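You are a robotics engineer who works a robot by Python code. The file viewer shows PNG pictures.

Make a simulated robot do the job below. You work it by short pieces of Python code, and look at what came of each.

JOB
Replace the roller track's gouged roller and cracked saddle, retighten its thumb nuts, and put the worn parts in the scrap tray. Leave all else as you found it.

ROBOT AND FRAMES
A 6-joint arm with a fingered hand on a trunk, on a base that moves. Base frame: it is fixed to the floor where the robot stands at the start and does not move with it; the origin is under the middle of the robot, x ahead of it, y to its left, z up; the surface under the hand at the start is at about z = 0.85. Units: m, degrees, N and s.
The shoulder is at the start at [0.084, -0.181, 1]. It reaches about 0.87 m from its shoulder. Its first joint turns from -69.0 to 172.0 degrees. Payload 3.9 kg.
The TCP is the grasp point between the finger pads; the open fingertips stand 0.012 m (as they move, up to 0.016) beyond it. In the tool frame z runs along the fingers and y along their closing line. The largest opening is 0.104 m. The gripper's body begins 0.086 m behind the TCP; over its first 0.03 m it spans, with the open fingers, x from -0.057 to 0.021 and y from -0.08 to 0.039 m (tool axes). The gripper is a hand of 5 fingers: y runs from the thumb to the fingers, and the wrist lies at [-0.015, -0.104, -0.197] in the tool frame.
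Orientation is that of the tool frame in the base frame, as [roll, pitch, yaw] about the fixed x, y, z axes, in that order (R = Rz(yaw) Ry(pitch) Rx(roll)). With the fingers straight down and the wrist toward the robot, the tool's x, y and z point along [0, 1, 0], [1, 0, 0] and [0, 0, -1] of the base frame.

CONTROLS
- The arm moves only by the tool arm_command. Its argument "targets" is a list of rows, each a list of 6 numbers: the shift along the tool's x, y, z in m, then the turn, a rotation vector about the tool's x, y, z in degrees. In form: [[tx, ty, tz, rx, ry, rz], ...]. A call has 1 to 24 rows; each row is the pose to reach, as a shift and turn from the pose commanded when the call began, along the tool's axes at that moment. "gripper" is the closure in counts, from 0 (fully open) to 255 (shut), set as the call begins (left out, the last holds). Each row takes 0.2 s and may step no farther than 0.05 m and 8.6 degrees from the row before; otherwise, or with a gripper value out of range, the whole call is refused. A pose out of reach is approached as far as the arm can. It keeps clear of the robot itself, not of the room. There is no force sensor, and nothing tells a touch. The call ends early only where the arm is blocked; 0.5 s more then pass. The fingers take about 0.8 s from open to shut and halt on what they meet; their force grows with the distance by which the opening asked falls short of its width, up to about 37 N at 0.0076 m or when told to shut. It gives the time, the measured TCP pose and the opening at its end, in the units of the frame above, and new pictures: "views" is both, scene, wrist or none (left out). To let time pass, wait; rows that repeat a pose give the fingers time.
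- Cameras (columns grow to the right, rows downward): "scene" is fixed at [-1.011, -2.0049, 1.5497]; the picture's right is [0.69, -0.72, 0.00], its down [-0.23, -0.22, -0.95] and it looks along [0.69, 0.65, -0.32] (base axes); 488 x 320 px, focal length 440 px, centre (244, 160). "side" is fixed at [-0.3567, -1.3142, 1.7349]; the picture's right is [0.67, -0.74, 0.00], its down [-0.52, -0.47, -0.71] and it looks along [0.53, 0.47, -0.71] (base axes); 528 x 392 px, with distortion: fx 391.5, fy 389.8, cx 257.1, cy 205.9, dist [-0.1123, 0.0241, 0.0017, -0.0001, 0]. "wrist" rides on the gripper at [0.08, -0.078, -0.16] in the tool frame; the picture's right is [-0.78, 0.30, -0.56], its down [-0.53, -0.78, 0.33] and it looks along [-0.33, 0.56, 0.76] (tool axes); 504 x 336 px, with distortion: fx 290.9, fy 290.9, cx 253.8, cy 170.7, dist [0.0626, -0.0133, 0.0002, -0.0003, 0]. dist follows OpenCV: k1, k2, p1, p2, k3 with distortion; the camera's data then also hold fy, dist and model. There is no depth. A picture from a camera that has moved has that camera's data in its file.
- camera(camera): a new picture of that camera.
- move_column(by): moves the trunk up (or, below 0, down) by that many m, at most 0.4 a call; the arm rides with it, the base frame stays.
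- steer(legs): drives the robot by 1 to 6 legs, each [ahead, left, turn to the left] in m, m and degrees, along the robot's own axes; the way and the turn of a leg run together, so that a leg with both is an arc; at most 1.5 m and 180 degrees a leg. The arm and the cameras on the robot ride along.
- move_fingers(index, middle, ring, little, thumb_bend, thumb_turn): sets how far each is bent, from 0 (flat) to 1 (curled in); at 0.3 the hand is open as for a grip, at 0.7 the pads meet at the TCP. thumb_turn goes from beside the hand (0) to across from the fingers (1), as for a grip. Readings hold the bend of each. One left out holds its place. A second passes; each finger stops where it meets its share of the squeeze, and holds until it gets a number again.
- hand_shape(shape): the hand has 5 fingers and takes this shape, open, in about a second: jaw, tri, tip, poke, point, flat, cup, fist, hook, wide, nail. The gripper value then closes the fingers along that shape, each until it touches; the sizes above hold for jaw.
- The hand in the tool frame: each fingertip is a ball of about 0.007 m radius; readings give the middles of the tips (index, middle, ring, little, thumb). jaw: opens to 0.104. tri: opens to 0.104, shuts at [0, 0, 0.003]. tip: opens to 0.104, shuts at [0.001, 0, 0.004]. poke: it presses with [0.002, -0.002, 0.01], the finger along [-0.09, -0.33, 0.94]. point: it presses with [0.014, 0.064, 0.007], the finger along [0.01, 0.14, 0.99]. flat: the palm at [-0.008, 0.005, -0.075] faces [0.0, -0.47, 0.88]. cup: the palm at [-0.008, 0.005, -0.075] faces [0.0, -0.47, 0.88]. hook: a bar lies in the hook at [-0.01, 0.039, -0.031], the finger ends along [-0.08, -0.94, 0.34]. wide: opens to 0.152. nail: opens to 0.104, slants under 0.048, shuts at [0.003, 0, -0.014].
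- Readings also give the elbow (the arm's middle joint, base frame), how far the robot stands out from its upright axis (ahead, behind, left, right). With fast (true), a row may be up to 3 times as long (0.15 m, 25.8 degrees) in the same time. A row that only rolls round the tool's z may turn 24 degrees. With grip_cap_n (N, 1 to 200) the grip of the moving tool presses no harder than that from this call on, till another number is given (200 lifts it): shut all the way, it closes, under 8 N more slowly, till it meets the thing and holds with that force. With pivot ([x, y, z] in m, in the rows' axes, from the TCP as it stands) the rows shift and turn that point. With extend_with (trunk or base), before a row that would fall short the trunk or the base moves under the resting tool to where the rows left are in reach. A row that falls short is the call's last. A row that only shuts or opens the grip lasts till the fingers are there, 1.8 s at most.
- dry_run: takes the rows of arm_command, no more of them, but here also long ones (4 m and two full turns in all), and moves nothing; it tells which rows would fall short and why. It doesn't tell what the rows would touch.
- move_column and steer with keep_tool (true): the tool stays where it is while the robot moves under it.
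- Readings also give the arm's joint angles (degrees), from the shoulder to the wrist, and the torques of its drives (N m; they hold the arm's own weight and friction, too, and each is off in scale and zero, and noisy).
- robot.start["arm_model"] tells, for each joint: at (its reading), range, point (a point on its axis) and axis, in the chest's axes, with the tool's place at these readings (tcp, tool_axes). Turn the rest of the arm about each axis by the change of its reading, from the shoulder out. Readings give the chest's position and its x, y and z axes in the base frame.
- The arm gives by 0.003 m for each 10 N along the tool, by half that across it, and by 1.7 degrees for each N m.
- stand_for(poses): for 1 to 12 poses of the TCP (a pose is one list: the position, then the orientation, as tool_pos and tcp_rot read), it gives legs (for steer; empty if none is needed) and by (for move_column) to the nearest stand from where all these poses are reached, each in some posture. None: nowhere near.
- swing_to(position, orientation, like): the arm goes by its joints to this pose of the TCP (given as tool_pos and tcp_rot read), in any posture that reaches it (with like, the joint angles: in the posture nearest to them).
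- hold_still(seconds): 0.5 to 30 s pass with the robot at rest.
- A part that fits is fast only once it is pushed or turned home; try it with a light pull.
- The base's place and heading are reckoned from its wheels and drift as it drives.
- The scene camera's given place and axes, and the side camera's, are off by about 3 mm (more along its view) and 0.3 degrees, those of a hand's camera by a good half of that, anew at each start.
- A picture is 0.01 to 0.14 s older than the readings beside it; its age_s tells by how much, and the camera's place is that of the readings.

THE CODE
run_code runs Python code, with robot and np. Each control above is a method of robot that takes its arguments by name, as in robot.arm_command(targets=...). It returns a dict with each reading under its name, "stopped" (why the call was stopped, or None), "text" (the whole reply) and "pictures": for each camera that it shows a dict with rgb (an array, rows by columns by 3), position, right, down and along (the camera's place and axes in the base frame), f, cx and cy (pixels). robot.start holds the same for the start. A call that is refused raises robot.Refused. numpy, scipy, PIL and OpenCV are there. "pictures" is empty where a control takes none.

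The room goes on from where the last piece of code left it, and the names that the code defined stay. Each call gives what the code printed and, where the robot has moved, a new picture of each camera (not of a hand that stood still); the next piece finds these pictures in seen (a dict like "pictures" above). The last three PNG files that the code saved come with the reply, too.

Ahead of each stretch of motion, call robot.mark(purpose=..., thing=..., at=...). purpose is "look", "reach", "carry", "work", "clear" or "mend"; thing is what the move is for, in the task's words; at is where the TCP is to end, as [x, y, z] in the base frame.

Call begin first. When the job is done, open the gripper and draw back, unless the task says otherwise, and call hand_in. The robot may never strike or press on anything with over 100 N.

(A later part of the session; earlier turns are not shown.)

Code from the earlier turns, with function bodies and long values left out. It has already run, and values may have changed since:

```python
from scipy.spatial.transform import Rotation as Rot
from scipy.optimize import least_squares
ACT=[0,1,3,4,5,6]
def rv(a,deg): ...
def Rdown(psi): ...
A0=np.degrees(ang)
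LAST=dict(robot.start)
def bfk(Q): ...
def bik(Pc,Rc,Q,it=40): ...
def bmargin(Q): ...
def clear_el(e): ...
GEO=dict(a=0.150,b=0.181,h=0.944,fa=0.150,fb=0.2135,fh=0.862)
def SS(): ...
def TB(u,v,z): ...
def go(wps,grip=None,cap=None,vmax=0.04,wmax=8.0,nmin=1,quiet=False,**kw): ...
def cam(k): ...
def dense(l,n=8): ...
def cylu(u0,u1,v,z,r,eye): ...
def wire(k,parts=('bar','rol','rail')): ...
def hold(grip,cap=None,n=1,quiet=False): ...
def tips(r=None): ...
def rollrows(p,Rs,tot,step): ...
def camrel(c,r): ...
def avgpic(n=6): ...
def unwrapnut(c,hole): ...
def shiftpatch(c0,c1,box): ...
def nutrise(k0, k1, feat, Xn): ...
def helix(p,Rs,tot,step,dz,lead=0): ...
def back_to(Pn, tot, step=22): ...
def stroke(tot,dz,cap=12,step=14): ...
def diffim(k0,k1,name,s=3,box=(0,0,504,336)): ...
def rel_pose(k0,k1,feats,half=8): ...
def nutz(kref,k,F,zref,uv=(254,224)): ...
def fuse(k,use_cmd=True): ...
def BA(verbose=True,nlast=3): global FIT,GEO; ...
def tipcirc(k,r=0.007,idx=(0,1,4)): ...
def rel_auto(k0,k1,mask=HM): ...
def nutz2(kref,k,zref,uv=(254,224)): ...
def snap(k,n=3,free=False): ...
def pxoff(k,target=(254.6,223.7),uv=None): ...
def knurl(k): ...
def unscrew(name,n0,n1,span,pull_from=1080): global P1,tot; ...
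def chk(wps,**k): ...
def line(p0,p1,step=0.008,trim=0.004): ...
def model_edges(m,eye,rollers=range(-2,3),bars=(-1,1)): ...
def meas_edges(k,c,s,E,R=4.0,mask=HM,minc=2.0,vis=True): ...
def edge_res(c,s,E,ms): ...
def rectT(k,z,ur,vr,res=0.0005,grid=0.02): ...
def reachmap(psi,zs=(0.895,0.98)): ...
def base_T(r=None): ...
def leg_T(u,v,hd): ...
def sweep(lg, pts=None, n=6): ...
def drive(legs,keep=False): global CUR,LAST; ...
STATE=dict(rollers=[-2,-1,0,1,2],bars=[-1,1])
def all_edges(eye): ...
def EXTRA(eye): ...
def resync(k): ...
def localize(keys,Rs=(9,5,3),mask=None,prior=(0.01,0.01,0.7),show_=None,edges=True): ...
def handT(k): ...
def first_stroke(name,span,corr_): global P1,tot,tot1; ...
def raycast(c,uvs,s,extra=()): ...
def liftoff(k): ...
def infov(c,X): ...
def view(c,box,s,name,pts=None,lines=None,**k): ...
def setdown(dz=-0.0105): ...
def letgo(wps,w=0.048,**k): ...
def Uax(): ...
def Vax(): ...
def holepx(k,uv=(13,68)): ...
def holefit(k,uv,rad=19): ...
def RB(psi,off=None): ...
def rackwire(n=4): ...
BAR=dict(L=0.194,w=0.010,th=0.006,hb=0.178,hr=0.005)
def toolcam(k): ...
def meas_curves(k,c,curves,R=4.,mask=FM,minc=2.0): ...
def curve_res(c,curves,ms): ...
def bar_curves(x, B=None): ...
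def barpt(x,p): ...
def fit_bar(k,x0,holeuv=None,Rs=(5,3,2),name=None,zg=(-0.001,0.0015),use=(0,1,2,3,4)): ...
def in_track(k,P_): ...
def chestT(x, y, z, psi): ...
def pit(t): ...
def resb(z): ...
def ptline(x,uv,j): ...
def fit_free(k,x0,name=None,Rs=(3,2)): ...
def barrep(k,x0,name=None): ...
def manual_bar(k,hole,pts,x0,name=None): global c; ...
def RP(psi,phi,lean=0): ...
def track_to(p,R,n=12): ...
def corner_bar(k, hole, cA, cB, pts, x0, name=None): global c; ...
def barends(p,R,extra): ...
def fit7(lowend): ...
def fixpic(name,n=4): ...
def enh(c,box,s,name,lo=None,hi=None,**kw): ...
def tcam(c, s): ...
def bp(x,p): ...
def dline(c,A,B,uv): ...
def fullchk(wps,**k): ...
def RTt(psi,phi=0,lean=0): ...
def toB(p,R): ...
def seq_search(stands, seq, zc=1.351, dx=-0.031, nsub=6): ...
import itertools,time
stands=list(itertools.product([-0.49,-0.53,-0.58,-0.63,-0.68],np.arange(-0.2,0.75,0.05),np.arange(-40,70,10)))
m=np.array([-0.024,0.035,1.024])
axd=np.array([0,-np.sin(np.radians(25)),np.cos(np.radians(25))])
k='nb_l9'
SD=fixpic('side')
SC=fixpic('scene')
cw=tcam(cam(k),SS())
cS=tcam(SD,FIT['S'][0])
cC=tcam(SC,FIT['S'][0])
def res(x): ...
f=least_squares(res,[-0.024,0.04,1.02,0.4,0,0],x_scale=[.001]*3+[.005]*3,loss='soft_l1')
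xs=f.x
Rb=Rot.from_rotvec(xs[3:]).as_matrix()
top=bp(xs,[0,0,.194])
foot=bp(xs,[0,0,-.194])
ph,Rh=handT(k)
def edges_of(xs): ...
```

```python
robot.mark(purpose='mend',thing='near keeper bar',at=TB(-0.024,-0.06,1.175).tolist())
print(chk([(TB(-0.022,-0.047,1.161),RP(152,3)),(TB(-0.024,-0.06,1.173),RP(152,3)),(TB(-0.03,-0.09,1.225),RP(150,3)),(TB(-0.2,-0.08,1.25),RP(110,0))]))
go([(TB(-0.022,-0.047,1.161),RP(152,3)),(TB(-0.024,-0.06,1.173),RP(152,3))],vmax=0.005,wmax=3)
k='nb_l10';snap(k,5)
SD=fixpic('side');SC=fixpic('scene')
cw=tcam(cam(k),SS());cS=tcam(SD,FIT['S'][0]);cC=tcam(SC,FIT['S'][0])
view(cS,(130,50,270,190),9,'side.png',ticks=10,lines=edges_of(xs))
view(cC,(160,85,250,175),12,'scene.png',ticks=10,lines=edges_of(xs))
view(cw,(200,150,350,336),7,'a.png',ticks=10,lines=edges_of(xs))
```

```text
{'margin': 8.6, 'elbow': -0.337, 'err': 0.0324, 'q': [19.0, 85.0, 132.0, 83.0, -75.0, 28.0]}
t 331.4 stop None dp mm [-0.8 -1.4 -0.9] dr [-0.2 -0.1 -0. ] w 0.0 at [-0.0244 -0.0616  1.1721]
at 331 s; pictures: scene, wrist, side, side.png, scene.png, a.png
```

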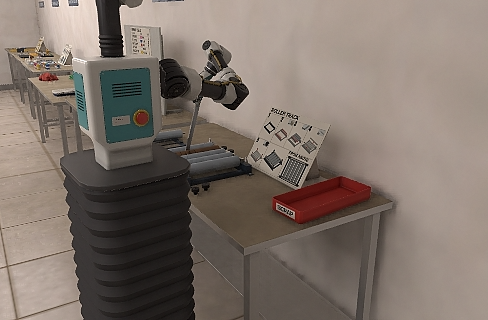

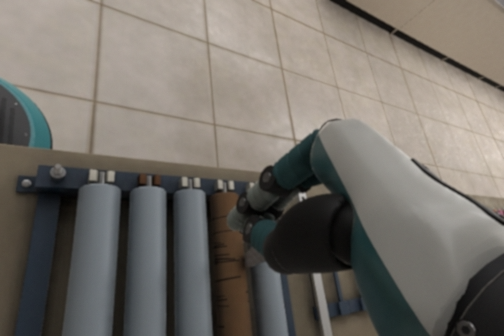

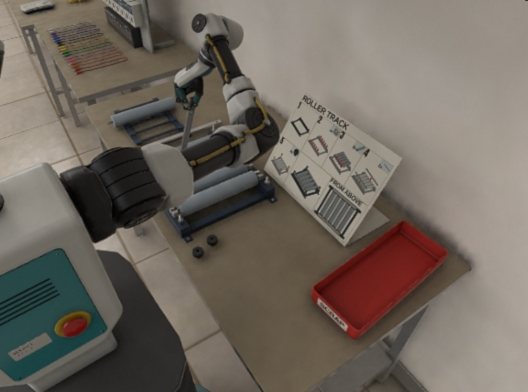

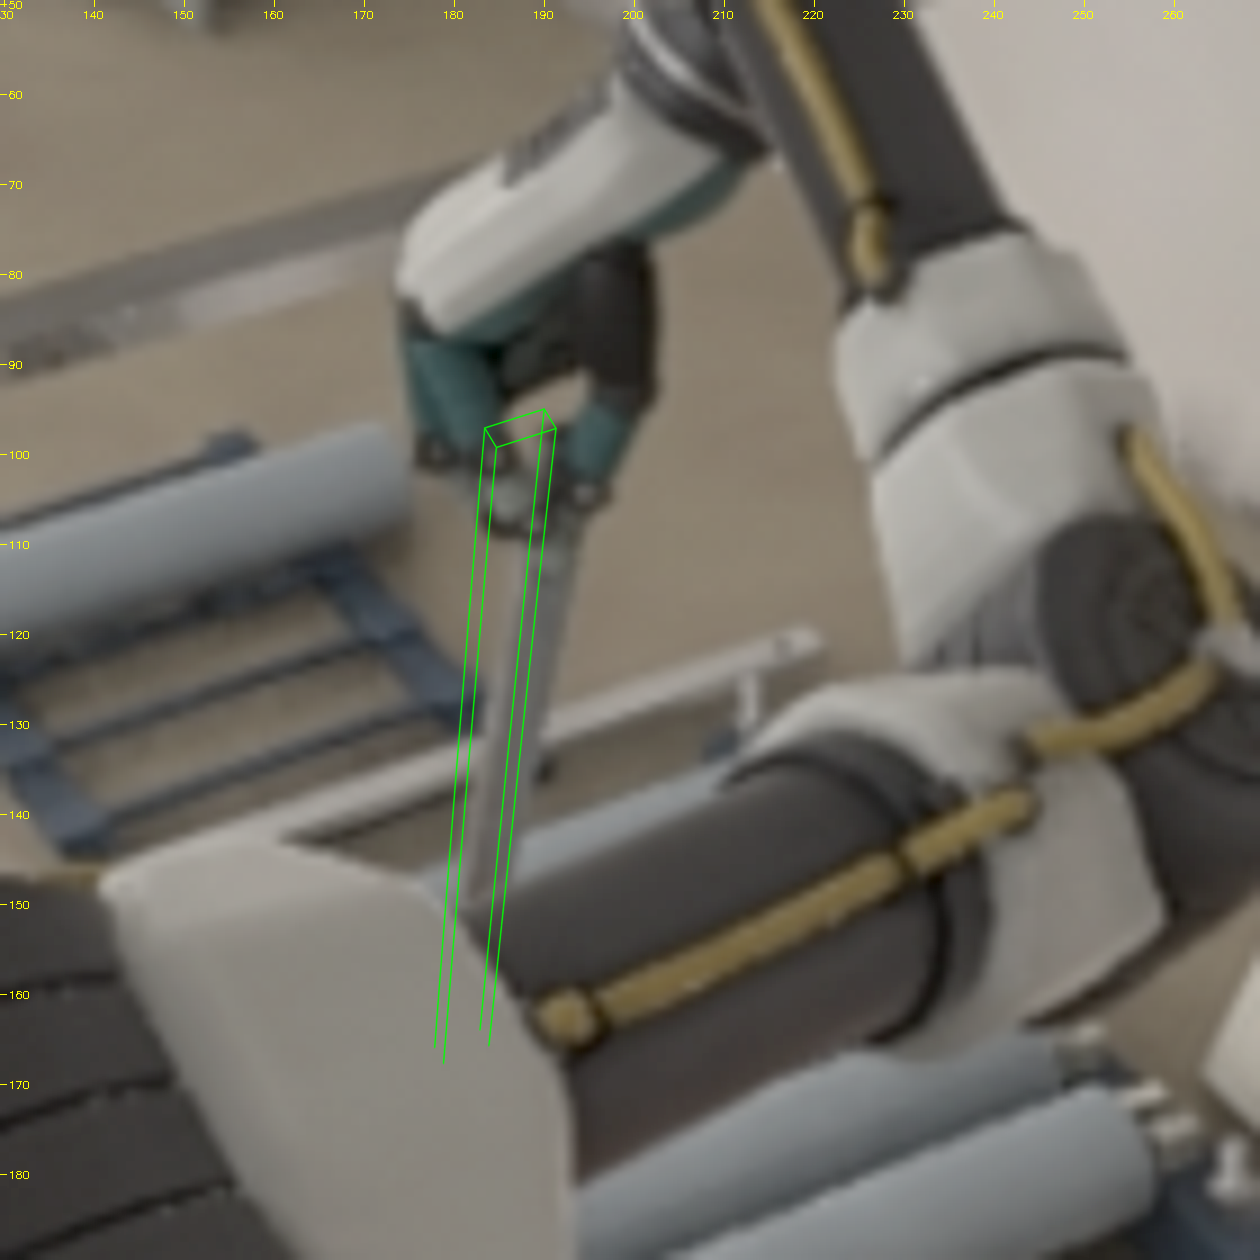

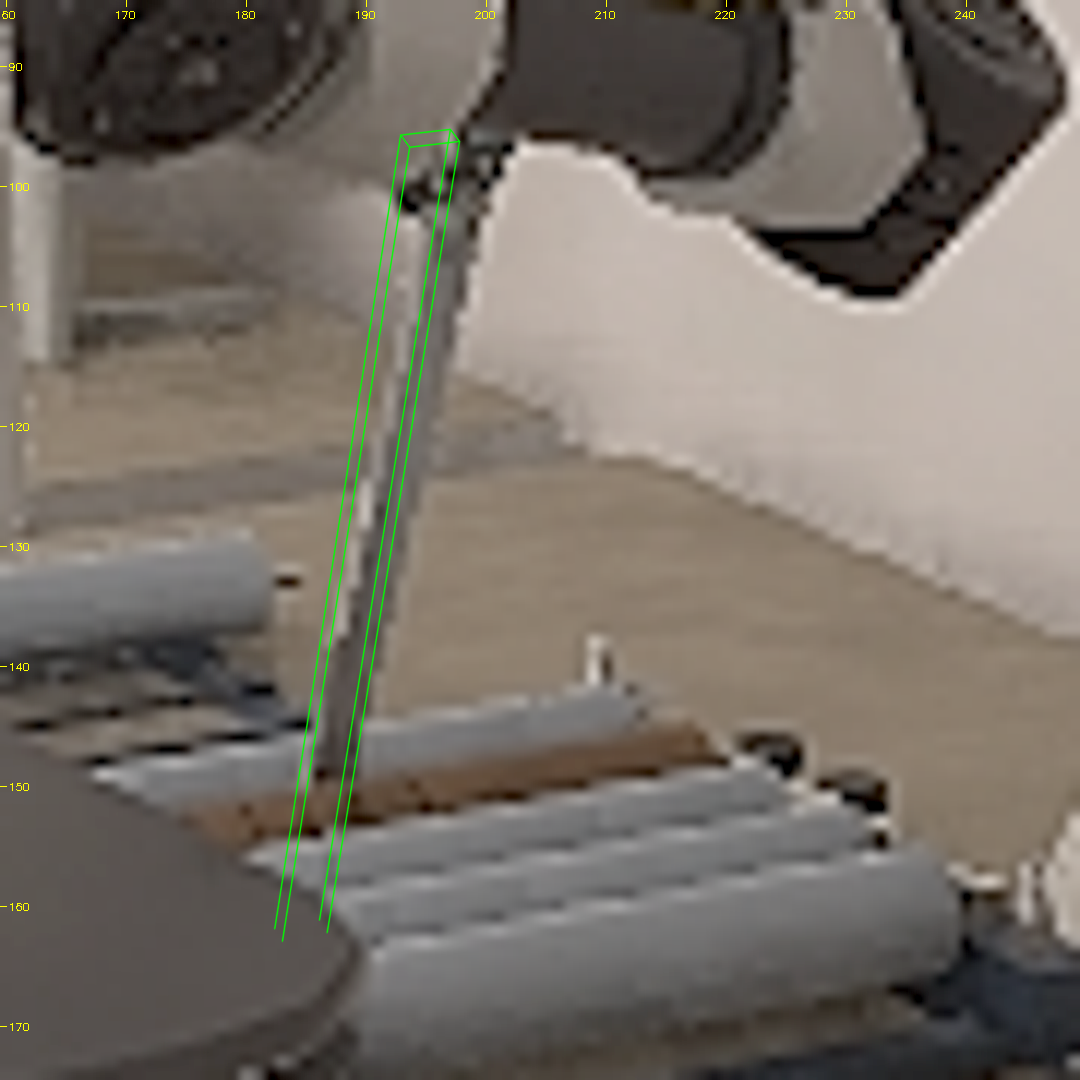

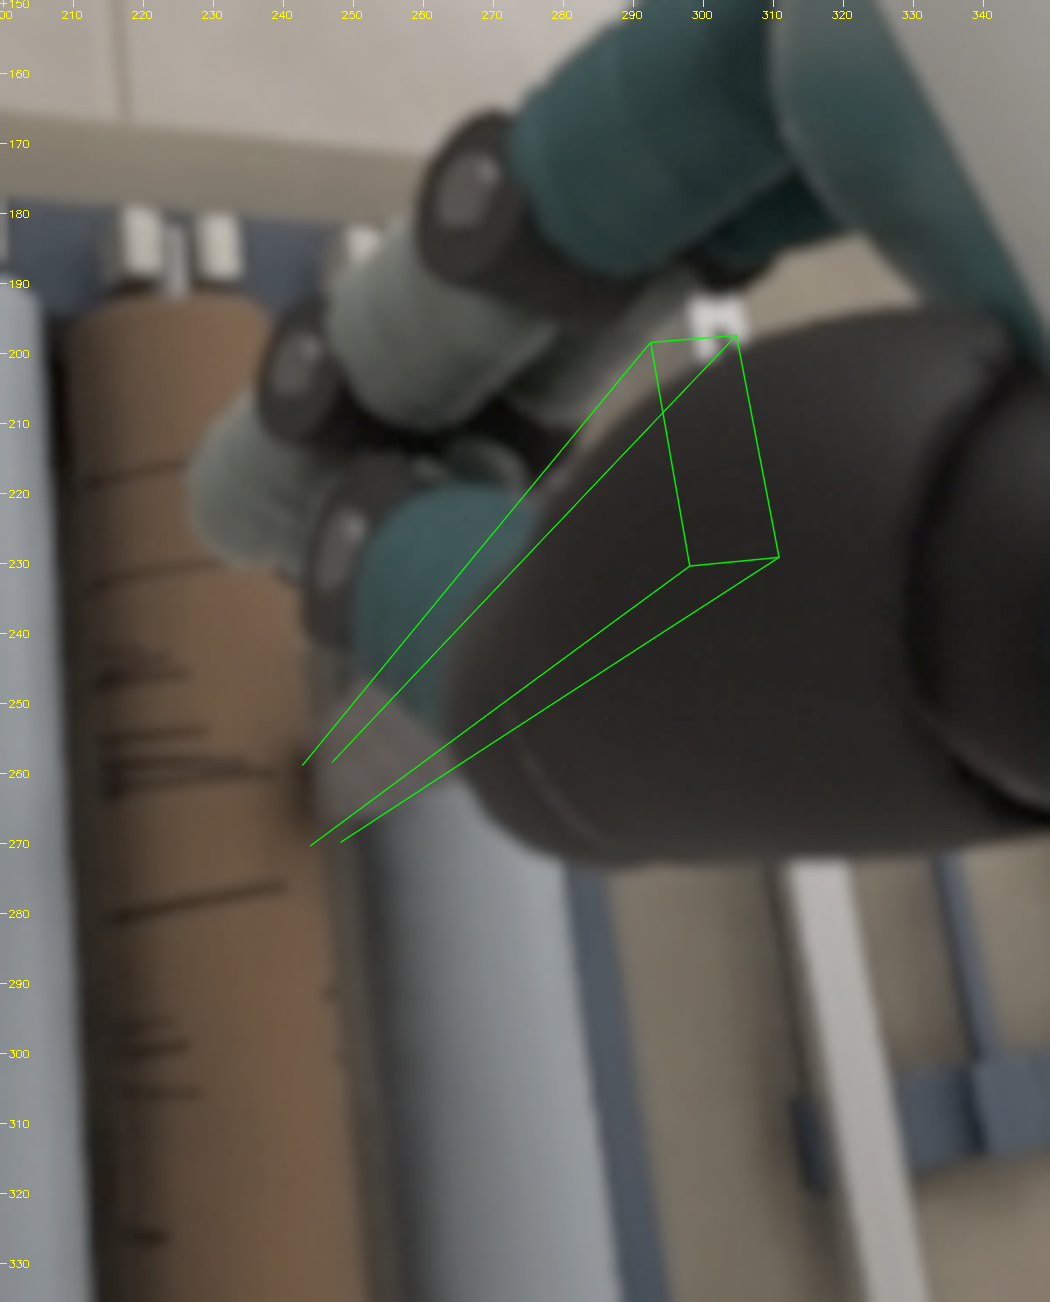

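```python
enh(cam(k),(230,230,280,280),20,'a.png',lo=30,hi=160,ticks=5)
enh(cam(k),(260,180,315,235),18,'b.png',lo=10,hi=160,ticks=5)
enh(SD,(170,85,210,155),16,'side.png',ticks=5)
def linecen(c,ys,x0f,hw=7):
    # edges of a near-vertical bar: strongest colour steps left and right
    a=c['rgb'].astype(float);out=[]
    for y in ys:
        x0=int(round(x0f(y)));seg=a[y-1:y+2,x0-hw:x0+hw+1].mean(0);b=seg[:,2]-seg[:,0];print(y,x0-hw,np.round(b).astype(int).tolist(),np.round(seg.mean(1)).astype(int).tolist())
linecen(SD,[116,120,124,138],lambda y:190.3-(y-118)*0.21)
linecen(SC,[106,110,120,126,132,138],lambda y:196.6-(y-108)*0.22,5)
```

```text
116 184 [-26, -23, -18, -12, -7, -4, -2, -3, -7, -14, -23, -27, -28, -28, -29] [85, 87, 93, 90, 73, 65, 64, 65, 66, 77, 90, 90, 89, 90, 91]
120 183 [-25, -23, -19, -13, -8, -4, -2, -2, -6, -13, -21, -26, -28, -28, -28] [82, 84, 88, 87, 74, 68, 66, 64, 63, 72, 89, 90, 89, 90, 91]
124 182 [-6, -11, -14, -13, -8, -5, -3, -3, -5, -11, -19, -24, -26, -26, -27] [64, 72, 83, 94, 80, 67, 67, 67, 64, 71, 88, 90, 90, 91, 91]
138 179 [-9, -9, -10, -11, -10, -8, -6, -4, -4, -7, -10, -14, -16, -16, -16] [45, 45, 52, 74, 79, 66, 63, 65, 67, 68, 58, 56, 57, 59, 60]
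106 192 [-21, -21, -19, -14, -9, -7, -10, -16, -22, -25, -26] [112, 111, 127, 88, 62, 61, 57, 105, 158, 149, 149]
110 191 [-17, -17, -17, -14, -10, -8, -10, -15, -22, -25, -25] [95, 95, 99, 119, 66, 76, 64, 93, 164, 147, 149]
120 189 [-30, -28, -23, -15, -9, -8, -11, -18, -23, -26, -25] [95, 90, 98, 96, 66, 79, 73, 84, 92, 88, 87]
126 188 [-25, -23, -16, -10, -6, -8, -14, -24, -30, -31, -31] [90, 85, 153, 64, 58, 76, 67, 101, 99, 97, 97]
132 186 [-33, -32, -28, -18, -9, -6, -10, -19, -28, -33, -34] [97, 96, 97, 127, 44, 61, 64, 84, 103, 97, 97]
138 185 [-28, -26, -21, -14, -9, -8, -14, -23, -31, -33, -34] [78, 82, 94, 72, 45, 58, 53, 101, 97, 94, 95]
at 331 s; pictures: a.png, b.png, side.png
```

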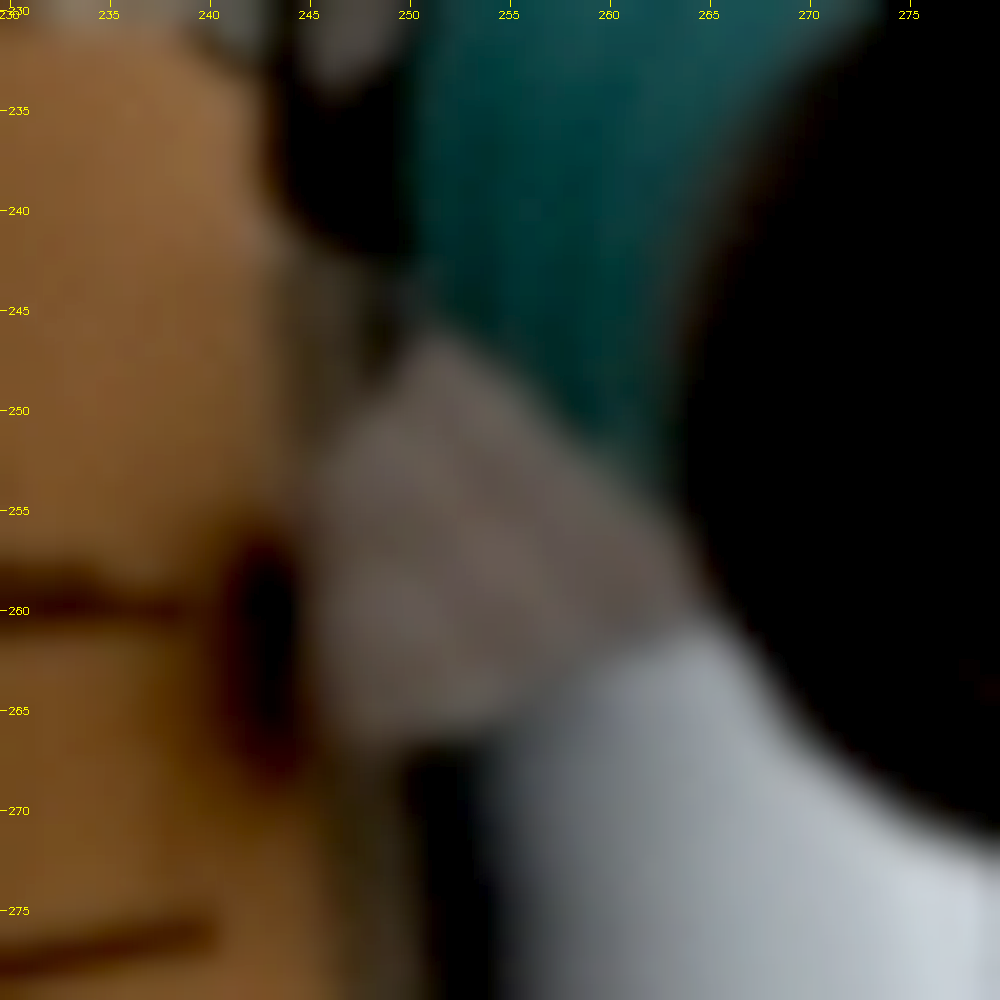

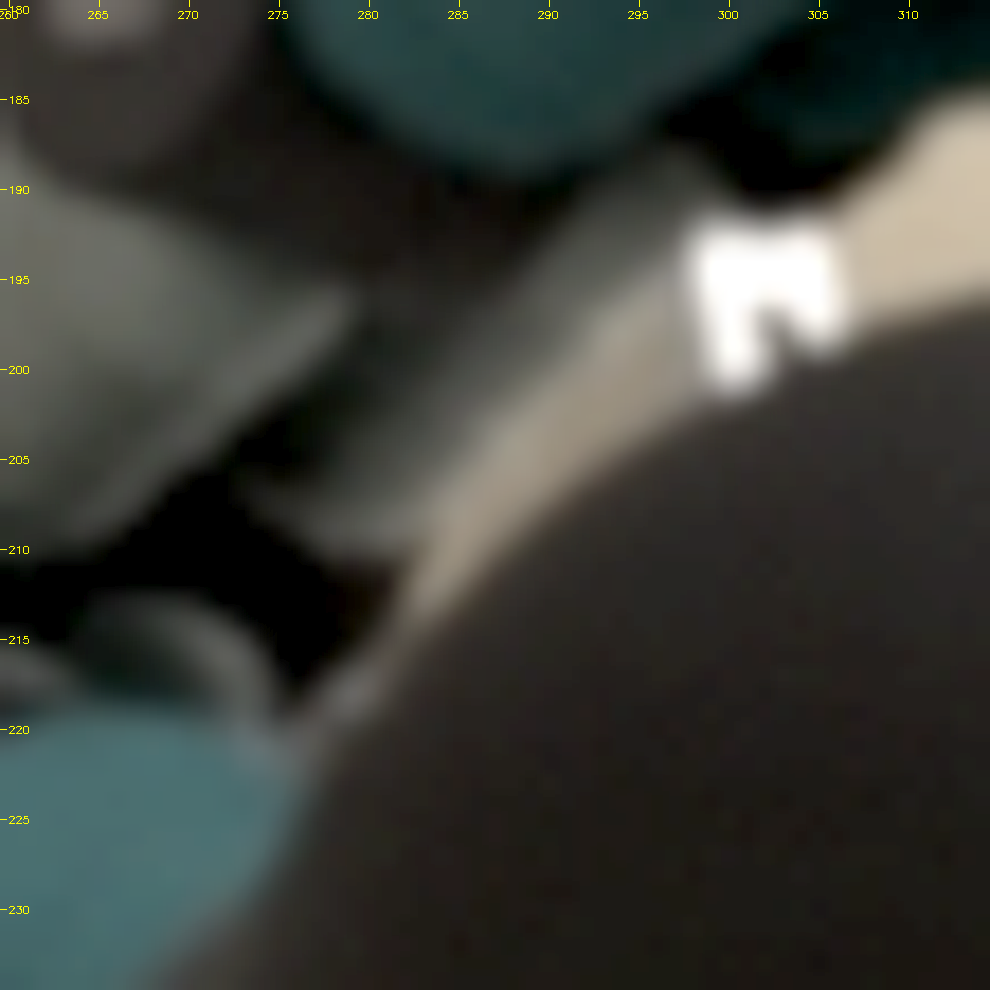

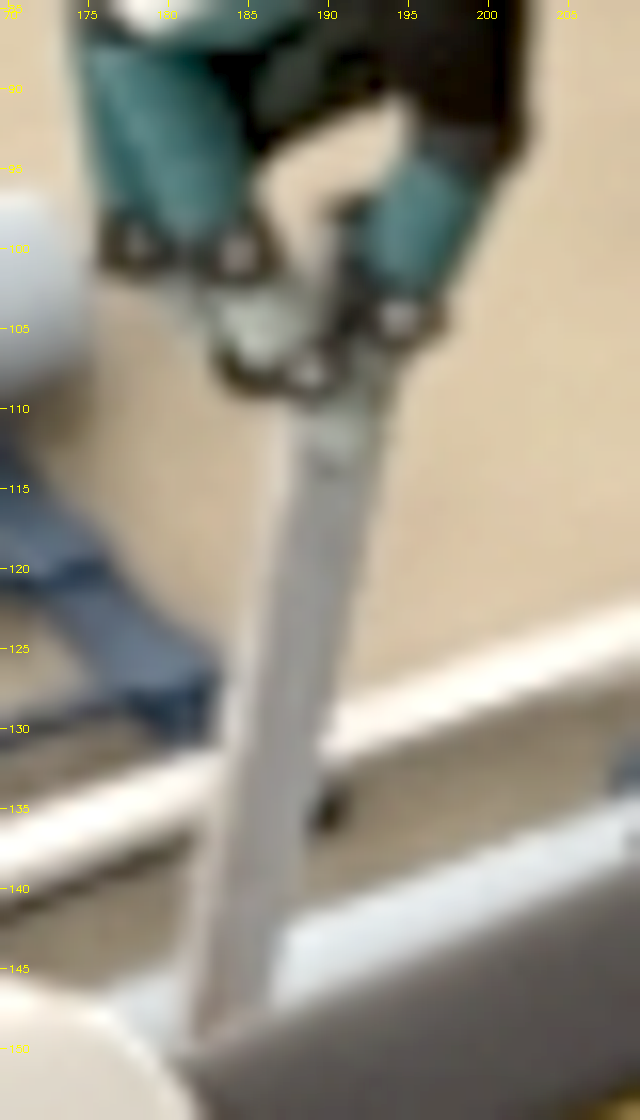

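```python
def res(x):
    E=lambda a,b:(bp(x,[a,b,0.194]),bp(x,[a,b,-0.194]));Rb=Rot.from_rotvec(x[3:6]).as_matrix()
    r=[dline(cC,*E(0,0),np.array(p))-x[6] for p in [(196.6,106),(195.9,110),(193.7,120),(192.3,126),(190.9,132),(189.7,138)]]
    r+=[dline(cS,*E(0,0),np.array(p))-x[7] for p in [(189.5,116),(188.7,120),(187.8,124),(184.9,138),(183.3,147)]]
    r+=[(min(bp(x[:6],[a,b,-.194])[2] for a in (-.01,.01) for b in (-.004,.004))-0.8475)/0.001]
    r+=[((x[:3]-[0,0.064,0.8945])@np.cross(Rb[:,2],[1,0,0])/np.linalg.norm(np.cross(Rb[:,2],[1,0,0]))-0.0295)/0.001,Rb[0,1]/0.05]
    r+=[dline(cw,*E(.01,-.004),np.array(p)) for p in [(255,265),(264,260.8),(249,267)]]
    r+=[dline(cw,*E(-.01,-.004),np.array(p)) for p in [(246.5,251.5),(250.5,246.5)]]
    r+=[x[6]/0.7,x[7]/0.7]
    return np.array(r)
def bp(x,p): return Rot.from_rotvec(x[3:6]).as_matrix()@np.array(p,float)+x[:3]
f=least_squares(res,np.r_[xs[:6],0,0],x_scale=[.001]*3+[.005]*3+[1,1],loss='soft_l1');xs=f.x;print(xs.round(4),f.fun.round(1))
Rb=Rot.from_rotvec(xs[3:6]).as_matrix();print(Rb.round(3));top=bp(xs,[0,0,.194]);foot=bp(xs,[0,0,-.194]);print('top',top.round(4),'foot',foot.round(4))
ph,Rh=handT(k);print('top in tool',((top-ph)@Rh).round(4));print('tips in bar',np.round((in_track(k,LAST['fingertips'])-top)@Rb*1e3,1))
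view(cw,(220,160,330,290),9,'c.png',lines=edges_of(xs));view(cS,(170,75,215,155),14,'side.png',lines=edges_of(xs),pts=in_track(k,LAST['fingertips']))
```

```text
[-0.0166  0.0319  1.0225  0.468   0.0217  0.0364 -0.0696 -0.3243] [-0.4 -0.2  0.   0.   0.1  0.3 -0.2 -0.2 -0.2 -0.1  0.1 -0.  -0.4 -0.6  0.8  0.2  0.4 -1.  -1.1 -0.1 -0.5]
[[ 0.999 -0.03   0.029]
 [ 0.04   0.892 -0.451]
 [-0.013  0.451  0.892]]
top [-0.0109 -0.0555  1.1956] foot [-0.0223  0.1194  0.8494]
top in tool [-0.0104 -0.0077 -0.0238]
tips in bar [[-16.3 -23.1 -18.2]
 [-10.  -10.8 -24.6]
 [  4.5  33.2  28.5]
 [ 12.5  45.   29.1]
 [-14.  -15.2 -18.3]]
at 331 s; pictures: c.png, side.png
```

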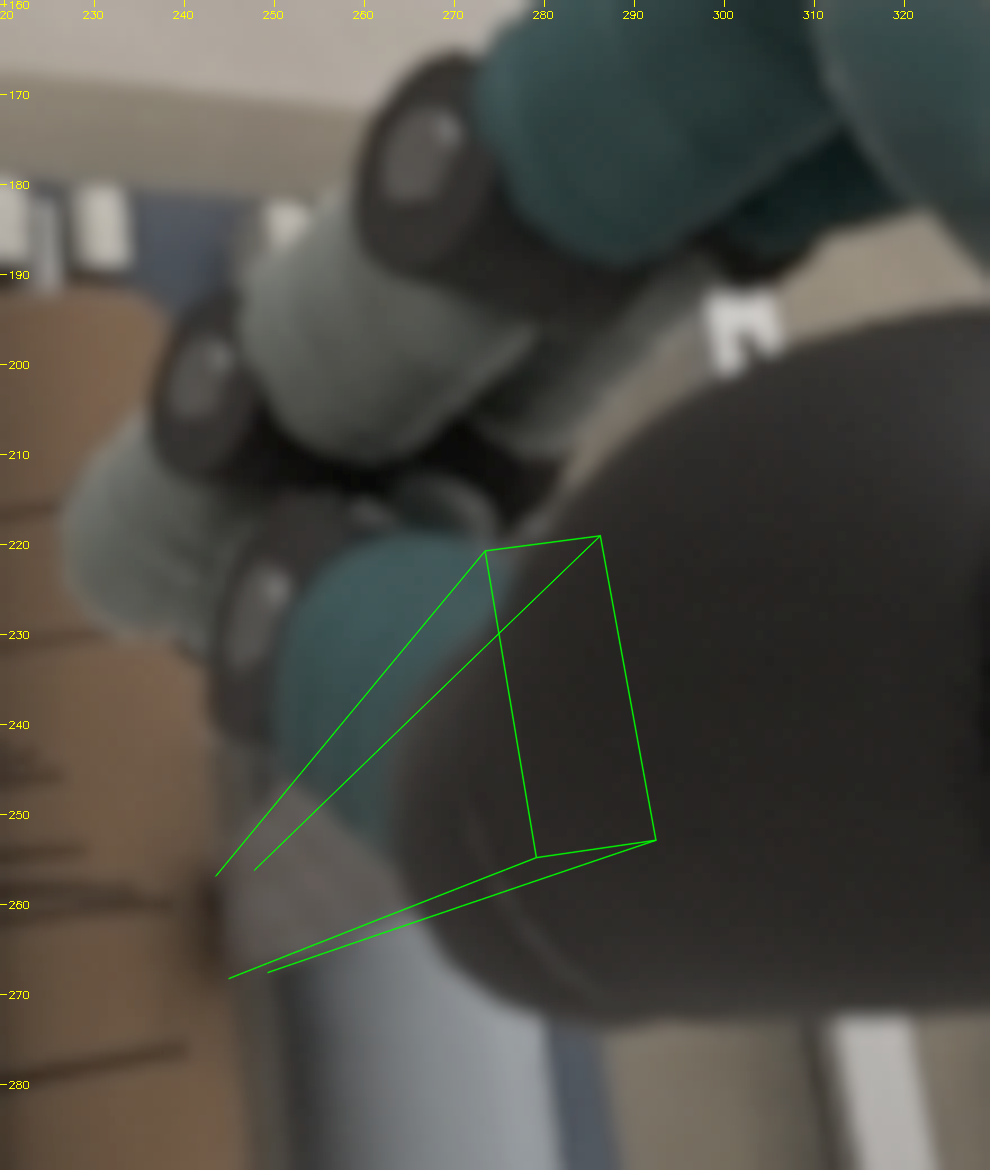

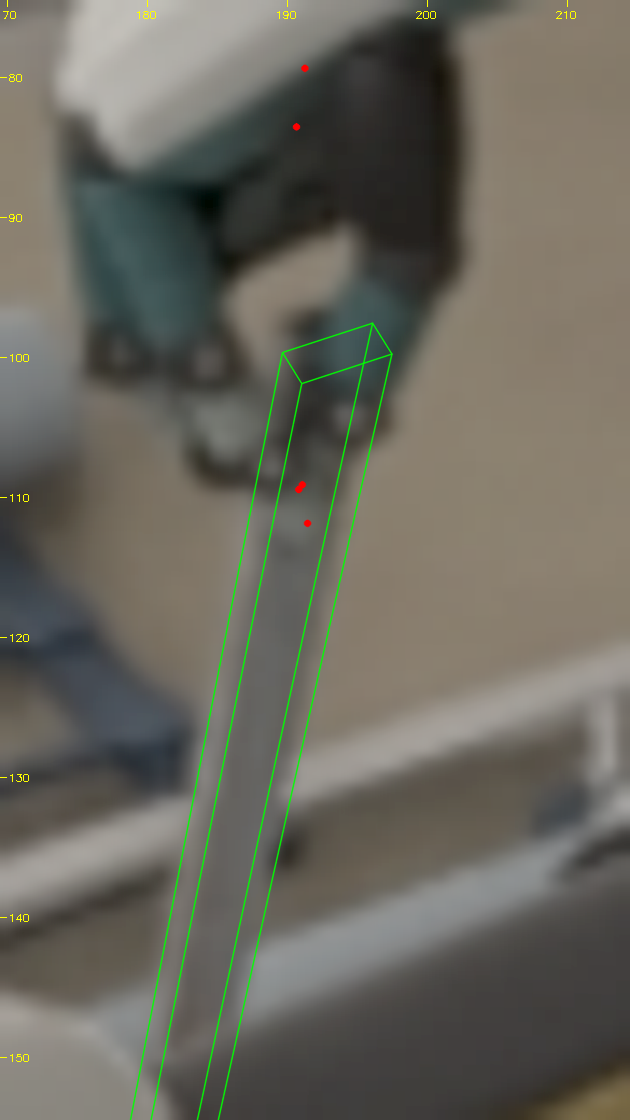

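```python
robot.mark(purpose='mend',thing='near keeper bar',at=TB(-0.025,-0.077,1.165).tolist())
go([(TB(-0.025,-0.077,1.165),RP(152,3))],vmax=0.004,wmax=3)
k='nb_l11';snap(k,5)
SD=fixpic('side');SC=fixpic('scene')
cw=tcam(cam(k),SS());cS=tcam(SD,FIT['S'][0]);cC=tcam(SC,FIT['S'][0])
view(cS,(165,75,225,155),14,'side.png',lines=edges_of(xs),pts=in_track(k,LAST['fingertips']))
view(cC,(170,85,230,165),12,'scene.png',ticks=10,lines=edges_of(xs))
view(cw,(220,160,330,290),9,'a.png',ticks=10,lines=edges_of(xs))
linecen(SD,[116,120,124,138],lambda y:190.3-(y-118)*0.21)
linecen(SC,[106,110,120,126,132,138],lambda y:196.6-(y-108)*0.22,5)
```

```text
t 333.0 stop None dp mm [-0.8 -1.  -0.3] dr [-0.1 -0.  -0.1] w 0.0 at [-0.0255 -0.0782  1.1647]
116 184 [-26, -26, -26, -25, -22, -18, -13, -8, -6, -5, -5, -7, -12, -19, -24] [86, 87, 87, 87, 86, 87, 80, 62, 58, 65, 68, 61, 60, 76, 90]
120 183 [-26, -26, -26, -25, -24, -21, -15, -9, -4, -2, -2, -5, -12, -19, -25] [84, 85, 85, 85, 87, 92, 97, 82, 67, 65, 63, 61, 69, 84, 91]
124 182 [-6, -14, -20, -23, -22, -18, -13, -7, -3, -1, 0, -4, -11, -19, -23] [65, 75, 80, 82, 83, 92, 97, 82, 68, 67, 67, 66, 74, 87, 91]
138 179 [-10, -10, -10, -10, -9, -8, -8, -7, -6, -4, -5, -9, -14, -17, -18] [44, 44, 42, 43, 55, 78, 78, 64, 62, 66, 68, 71, 70, 65, 65]
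106 192 [-20, -21, -21, -20, -17, -13, -9, -8, -12, -16, -22] [114, 118, 125, 131, 110, 116, 58, 66, 56, 49, 170]
110 191 [-18, -19, -19, -20, -19, -15, -11, -9, -11, -15, -21] [97, 103, 107, 107, 116, 93, 60, 65, 58, 62, 164]
120 189 [-31, -30, -30, -27, -19, -11, -6, -6, -11, -19, -24] [97, 94, 93, 86, 105, 95, 69, 73, 67, 94, 88]
126 188 [-27, -27, -26, -20, -13, -6, -4, -11, -21, -29, -32] [91, 93, 91, 98, 94, 63, 71, 68, 93, 102, 98]
132 186 [-33, -34, -32, -28, -18, -10, -6, -8, -18, -28, -33] [98, 99, 96, 98, 124, 53, 64, 63, 81, 103, 97]
138 185 [-29, -29, -26, -20, -13, -9, -9, -16, -26, -32, -34] [80, 83, 85, 99, 66, 49, 54, 59, 104, 96, 95]
at 334 s; pictures: scene, wrist, side, side.png, scene.png, a.png
```

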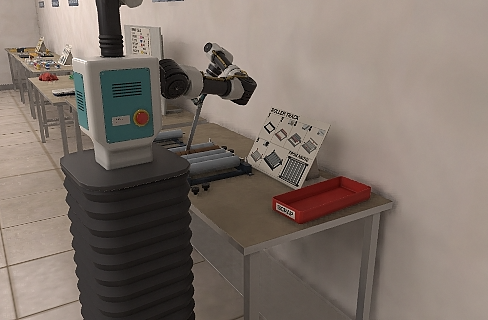

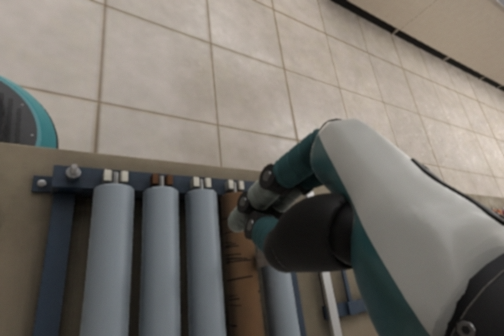

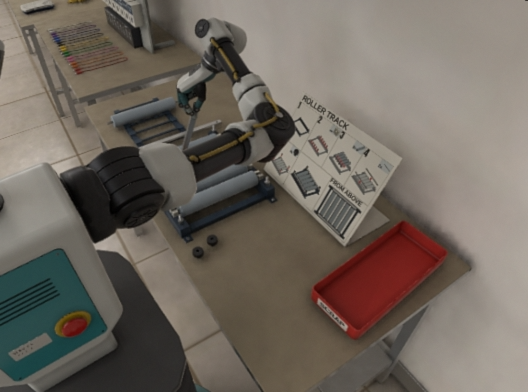

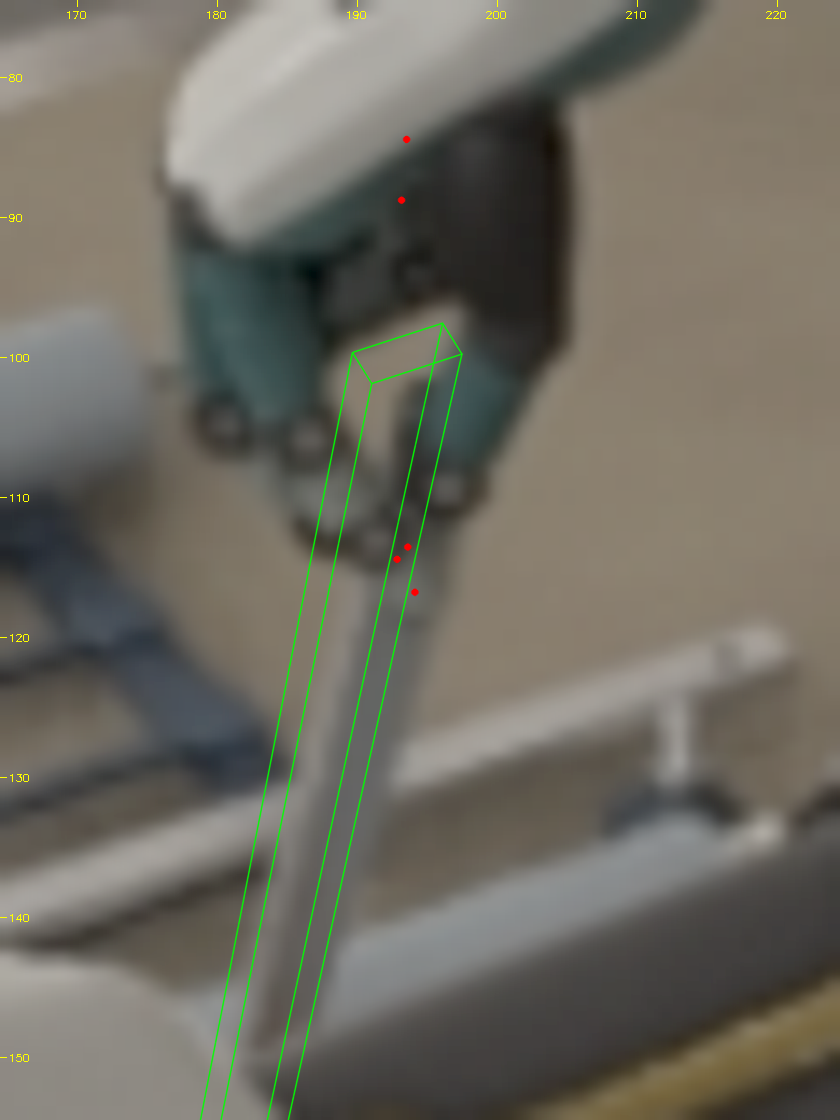

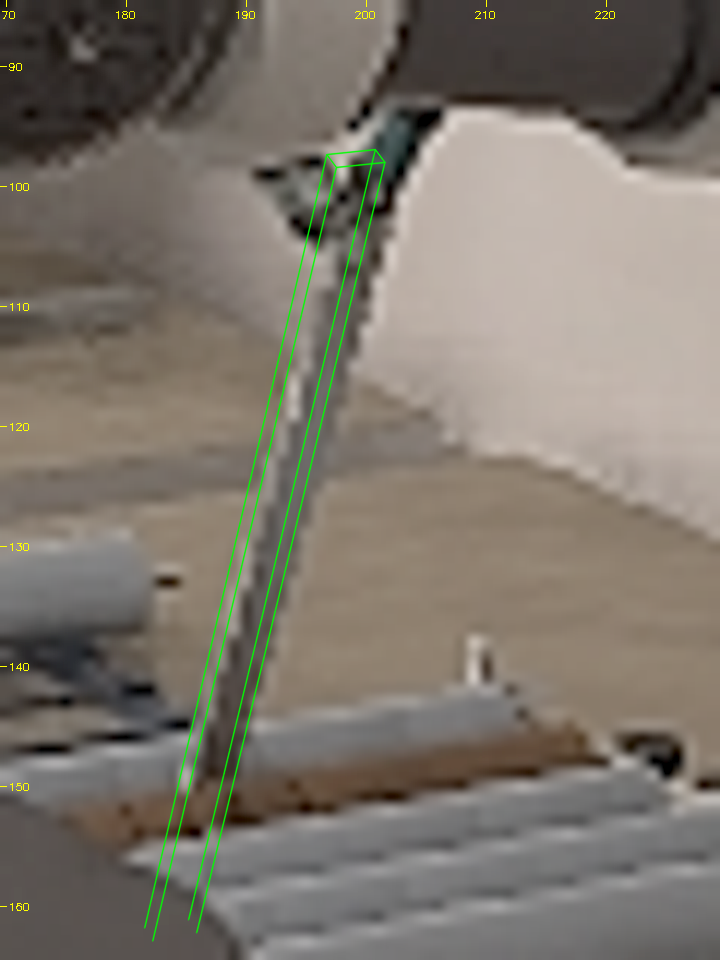

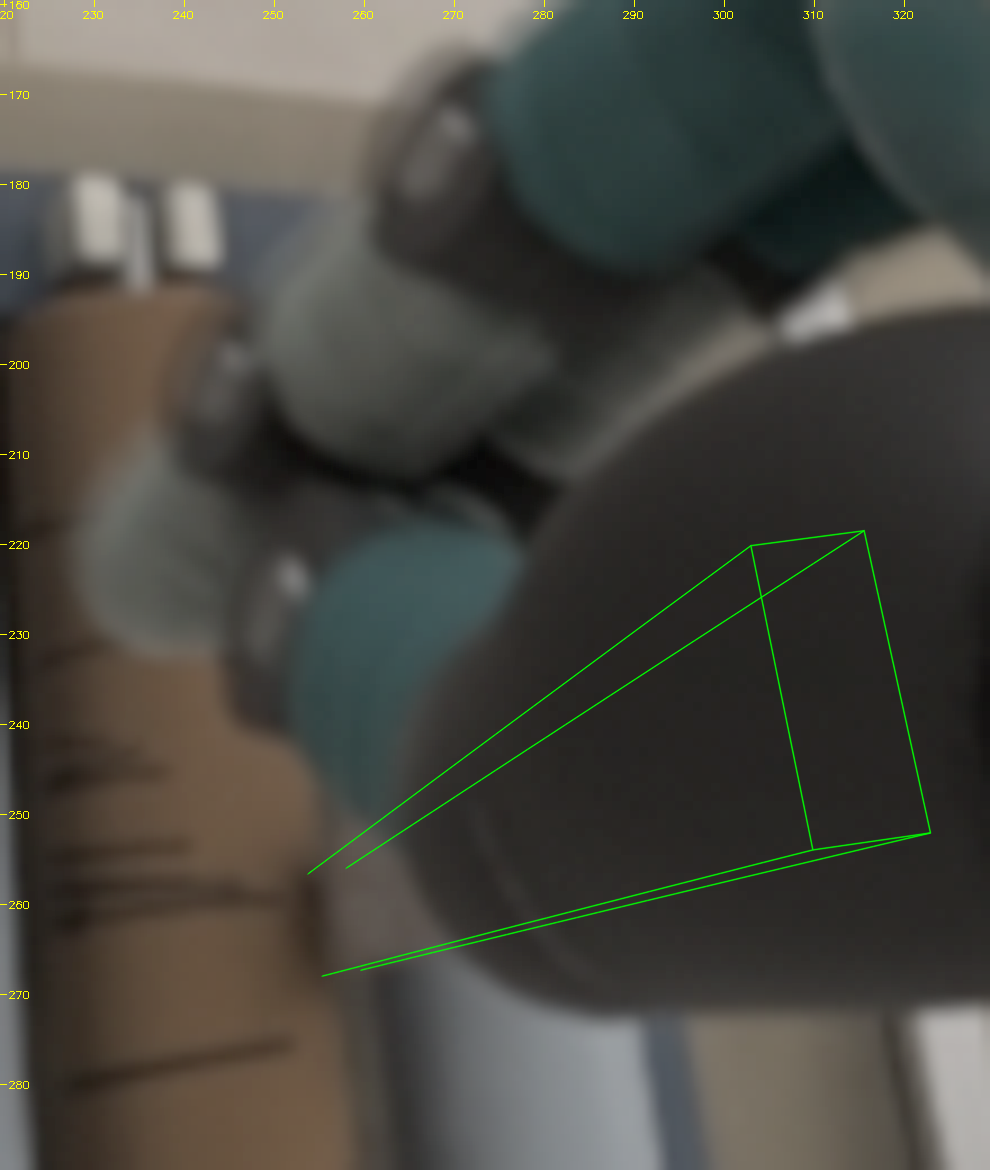

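```python
print(GEO);print(BAR);print(STATE)
snap(k,1);localize(k,show_='a.png')
r=robot.camera(camera='wrist');print(r.keys())
```

```text
{'a': np.float64(0.15229292526511726), 'b': np.float64(0.17792556849139984), 'h': np.float64(0.9374911007884402), 'fa': np.float64(0.15219113137536855), 'fb': np.float64(0.21242725773409876), 'fh': np.float64(0.8530663791511321)}
{'L': 0.194, 'w': 0.0102, 'th': 0.0076, 'hb': 0.178, 'hr': 0.0044}
{'rollers': [-2, -1, 0, 1, 2], 'bars': [], 'rack': [(0.496, 0.878)]}
stand 5 shift [ 0.12 -2.24 -0.16] sd [1.11 0.97 0.17] n [159] med 0.36 pn [[-0.0, 0.0, 0.0]]
dict_keys(['stopped', 'text', 'taken', 'pictures'])
at 338 s; pictures: a.png
```

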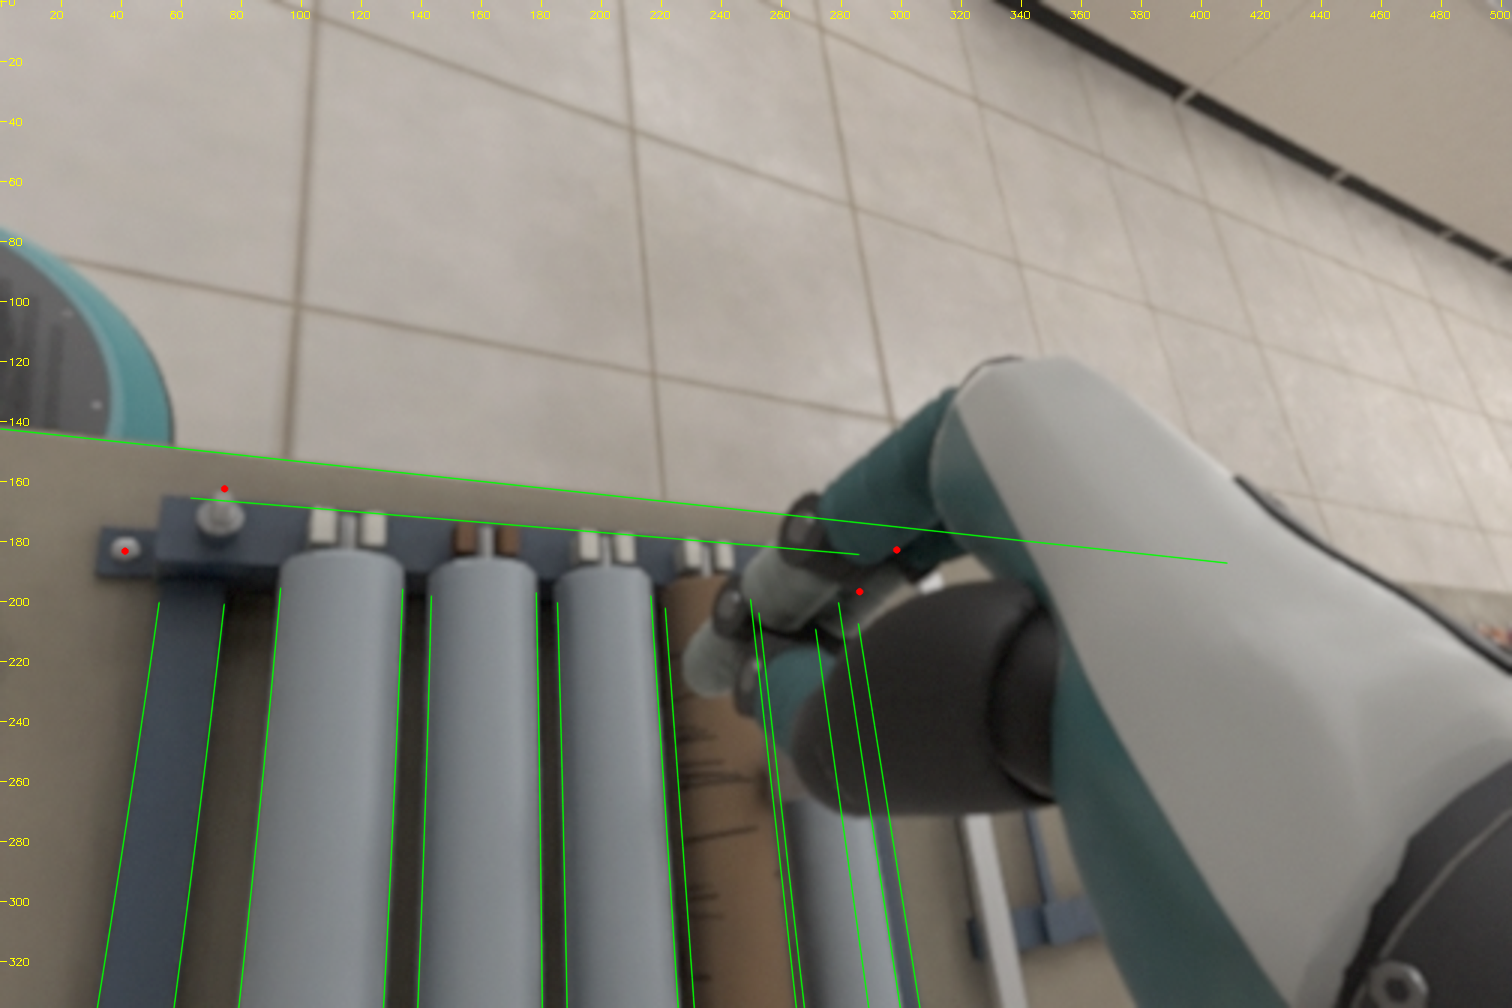

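```python
def fitstand(sc,sd,wp,wm,x0):
    def res(x):
        E=lambda a,b:(bp(x,[a,b,0.194]),bp(x,[a,b,-0.194]));Rb=Rot.from_rotvec(x[3:6]).as_matrix()
        r=[dline(cC,*E(0,0),np.array(p))-x[6] for p in sc]+[dline(cS,*E(0,0),np.array(p))-x[7] for p in sd]
        r+=[(min(bp(x,[a,b,-.194])[2] for a in (-.01,.01) for b in (-.004,.004))-0.8475)/0.001]
        r+=[((x[:3]-[0,0.063,0.8945])@np.cross(Rb[:,2],[1,0,0])/np.linalg.norm(np.cross(Rb[:,2],[1,0,0]))-0.029)/0.001,Rb[0,1]/0.05]
        r+=[dline(cw,*E(.01,-.004),np.array(p)) for p in wp]+[dline(cw,*E(-.01,-.004),np.array(p)) for p in wm]
        return np.r_[r,x[6]/0.7,x[7]/0.7]
    f=least_squares(res,x0,x_scale=[.001]*3+[.005]*3+[1,1],loss='soft_l1');xs=f.x
    Rb=Rot.from_rotvec(xs[3:6]).as_matrix();top=bp(xs,[0,0,.194]);foot=bp(xs,[0,0,-.194]);print('res',f.fun.round(1),'\ntop',top.round(4),'foot',foot.round(4),'lean u,v',np.degrees(np.arcsin(Rb[:2,2])).round(1))
    ph,Rh=handT(k);print('top in tool',((top-ph)@Rh).round(4));print('tips in bar',np.round((in_track(k,LAST['fingertips'])-top)@Rb*1e3,1)[[0,1,4]].tolist());return xs
cw=tcam(cam(k),SS())
xs=fitstand([(199.2,106),(198.3,110),(195.4,120),(193.7,126),(192.1,132),(190.5,138)],[(192.9,116),(191.8,120),(190.7,124),(187.0,138),(184.6,147)],[(259,266.7),(268,266)],[],xs)
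robot.mark(purpose='mend',thing='near keeper bar',at=TB(-0.025,-0.090,1.155).tolist())
go([(TB(-0.025,-0.090,1.155),RP(152,3))],vmax=0.004,wmax=3,grip=255,cap=5)
k='nb_l12';snap(k,3)
SD0,SC0=SD,SC
SD=fixpic('side');SC=fixpic('scene')
cw=tcam(cam(k),SS());cS=tcam(SD,FIT['S'][0]);cC=tcam(SC,FIT['S'][0])
view(cS,(165,75,225,155),14,'side.png',lines=edges_of(xs),pts=in_track(k,LAST['fingertips']))
view(cC,(170,85,230,165),12,'scene.png',ticks=10,lines=edges_of(xs))
view(cw,(220,160,350,336),7,'a.png',ticks=10,lines=edges_of(xs))
linecen(SD,[120,124,138],lambda y:190.3-(y-118)*0.21)
linecen(SC,[110,120,126,132,138],lambda y:196.6-(y-108)*0.22,5)
```

```text
res [-0.1  0.1  0.   0.   0.1  0.2 -0.1 -0.1 -0.1  0.2  0.3  0.  -0.1  0.  -0.2  0.   0.3  0.1] 
top [-0.0073 -0.0659  1.1897] foot [-0.0243  0.1205  0.8498] lean u,v [  2.5 -28.7]
top in tool [-0.0161 -0.011  -0.0263]
tips in bar [[-20.2, -27.8, -17.3], [-13.2, -13.5, -25.4], [-19.5, -19.1, -18.7]]
t 339.6 stop None dp mm [-0.   0.4 -0.9] dr [-0.1 -0.   0. ] w 0.0 at [-0.0252 -0.0896  1.1541]
120 183 [-26, -27, -27, -27, -26, -23, -17, -11, -6, -3, -3, -4, -5, -5, -6] [85, 86, 86, 87, 89, 88, 81, 74, 58, 46, 35, 40, 39, 40, 48]
124 182 [-7, -14, -21, -23, -24, -23, -20, -14, -7, -2, 0, 0, -3, -5, -8] [66, 77, 82, 84, 84, 87, 97, 101, 81, 68, 68, 69, 69, 69, 71]
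138 179 [-10, -10, -11, -12, -11, -9, -7, -6, -4, -2, -4, -7, -12, -16, -17] [45, 44, 41, 45, 56, 76, 87, 73, 64, 65, 67, 68, 72, 67, 66]
110 191 [-17, -18, -19, -20, -19, -16, -12, -9, -8, -10, -16] [96, 104, 106, 105, 108, 126, 74, 61, 54, 51, 104]
120 189 [-31, -31, -31, -28, -24, -16, -9, -7, -10, -16, -22] [97, 95, 92, 86, 107, 125, 61, 73, 70, 82, 88]
126 188 [-27, -27, -26, -22, -14, -8, -5, -8, -17, -26, -31] [91, 93, 90, 94, 112, 60, 72, 69, 78, 104, 99]
132 186 [-33, -34, -33, -28, -20, -12, -7, -9, -16, -26, -32] [98, 99, 96, 98, 118, 55, 61, 60, 63, 102, 97]
138 185 [-28, -29, -26, -20, -13, -9, -10, -16, -25, -32, -33] [79, 83, 84, 98, 69, 46, 50, 53, 106, 97, 95]
at 340 s; pictures: scene, wrist, side, side.png, scene.png, a.png
```

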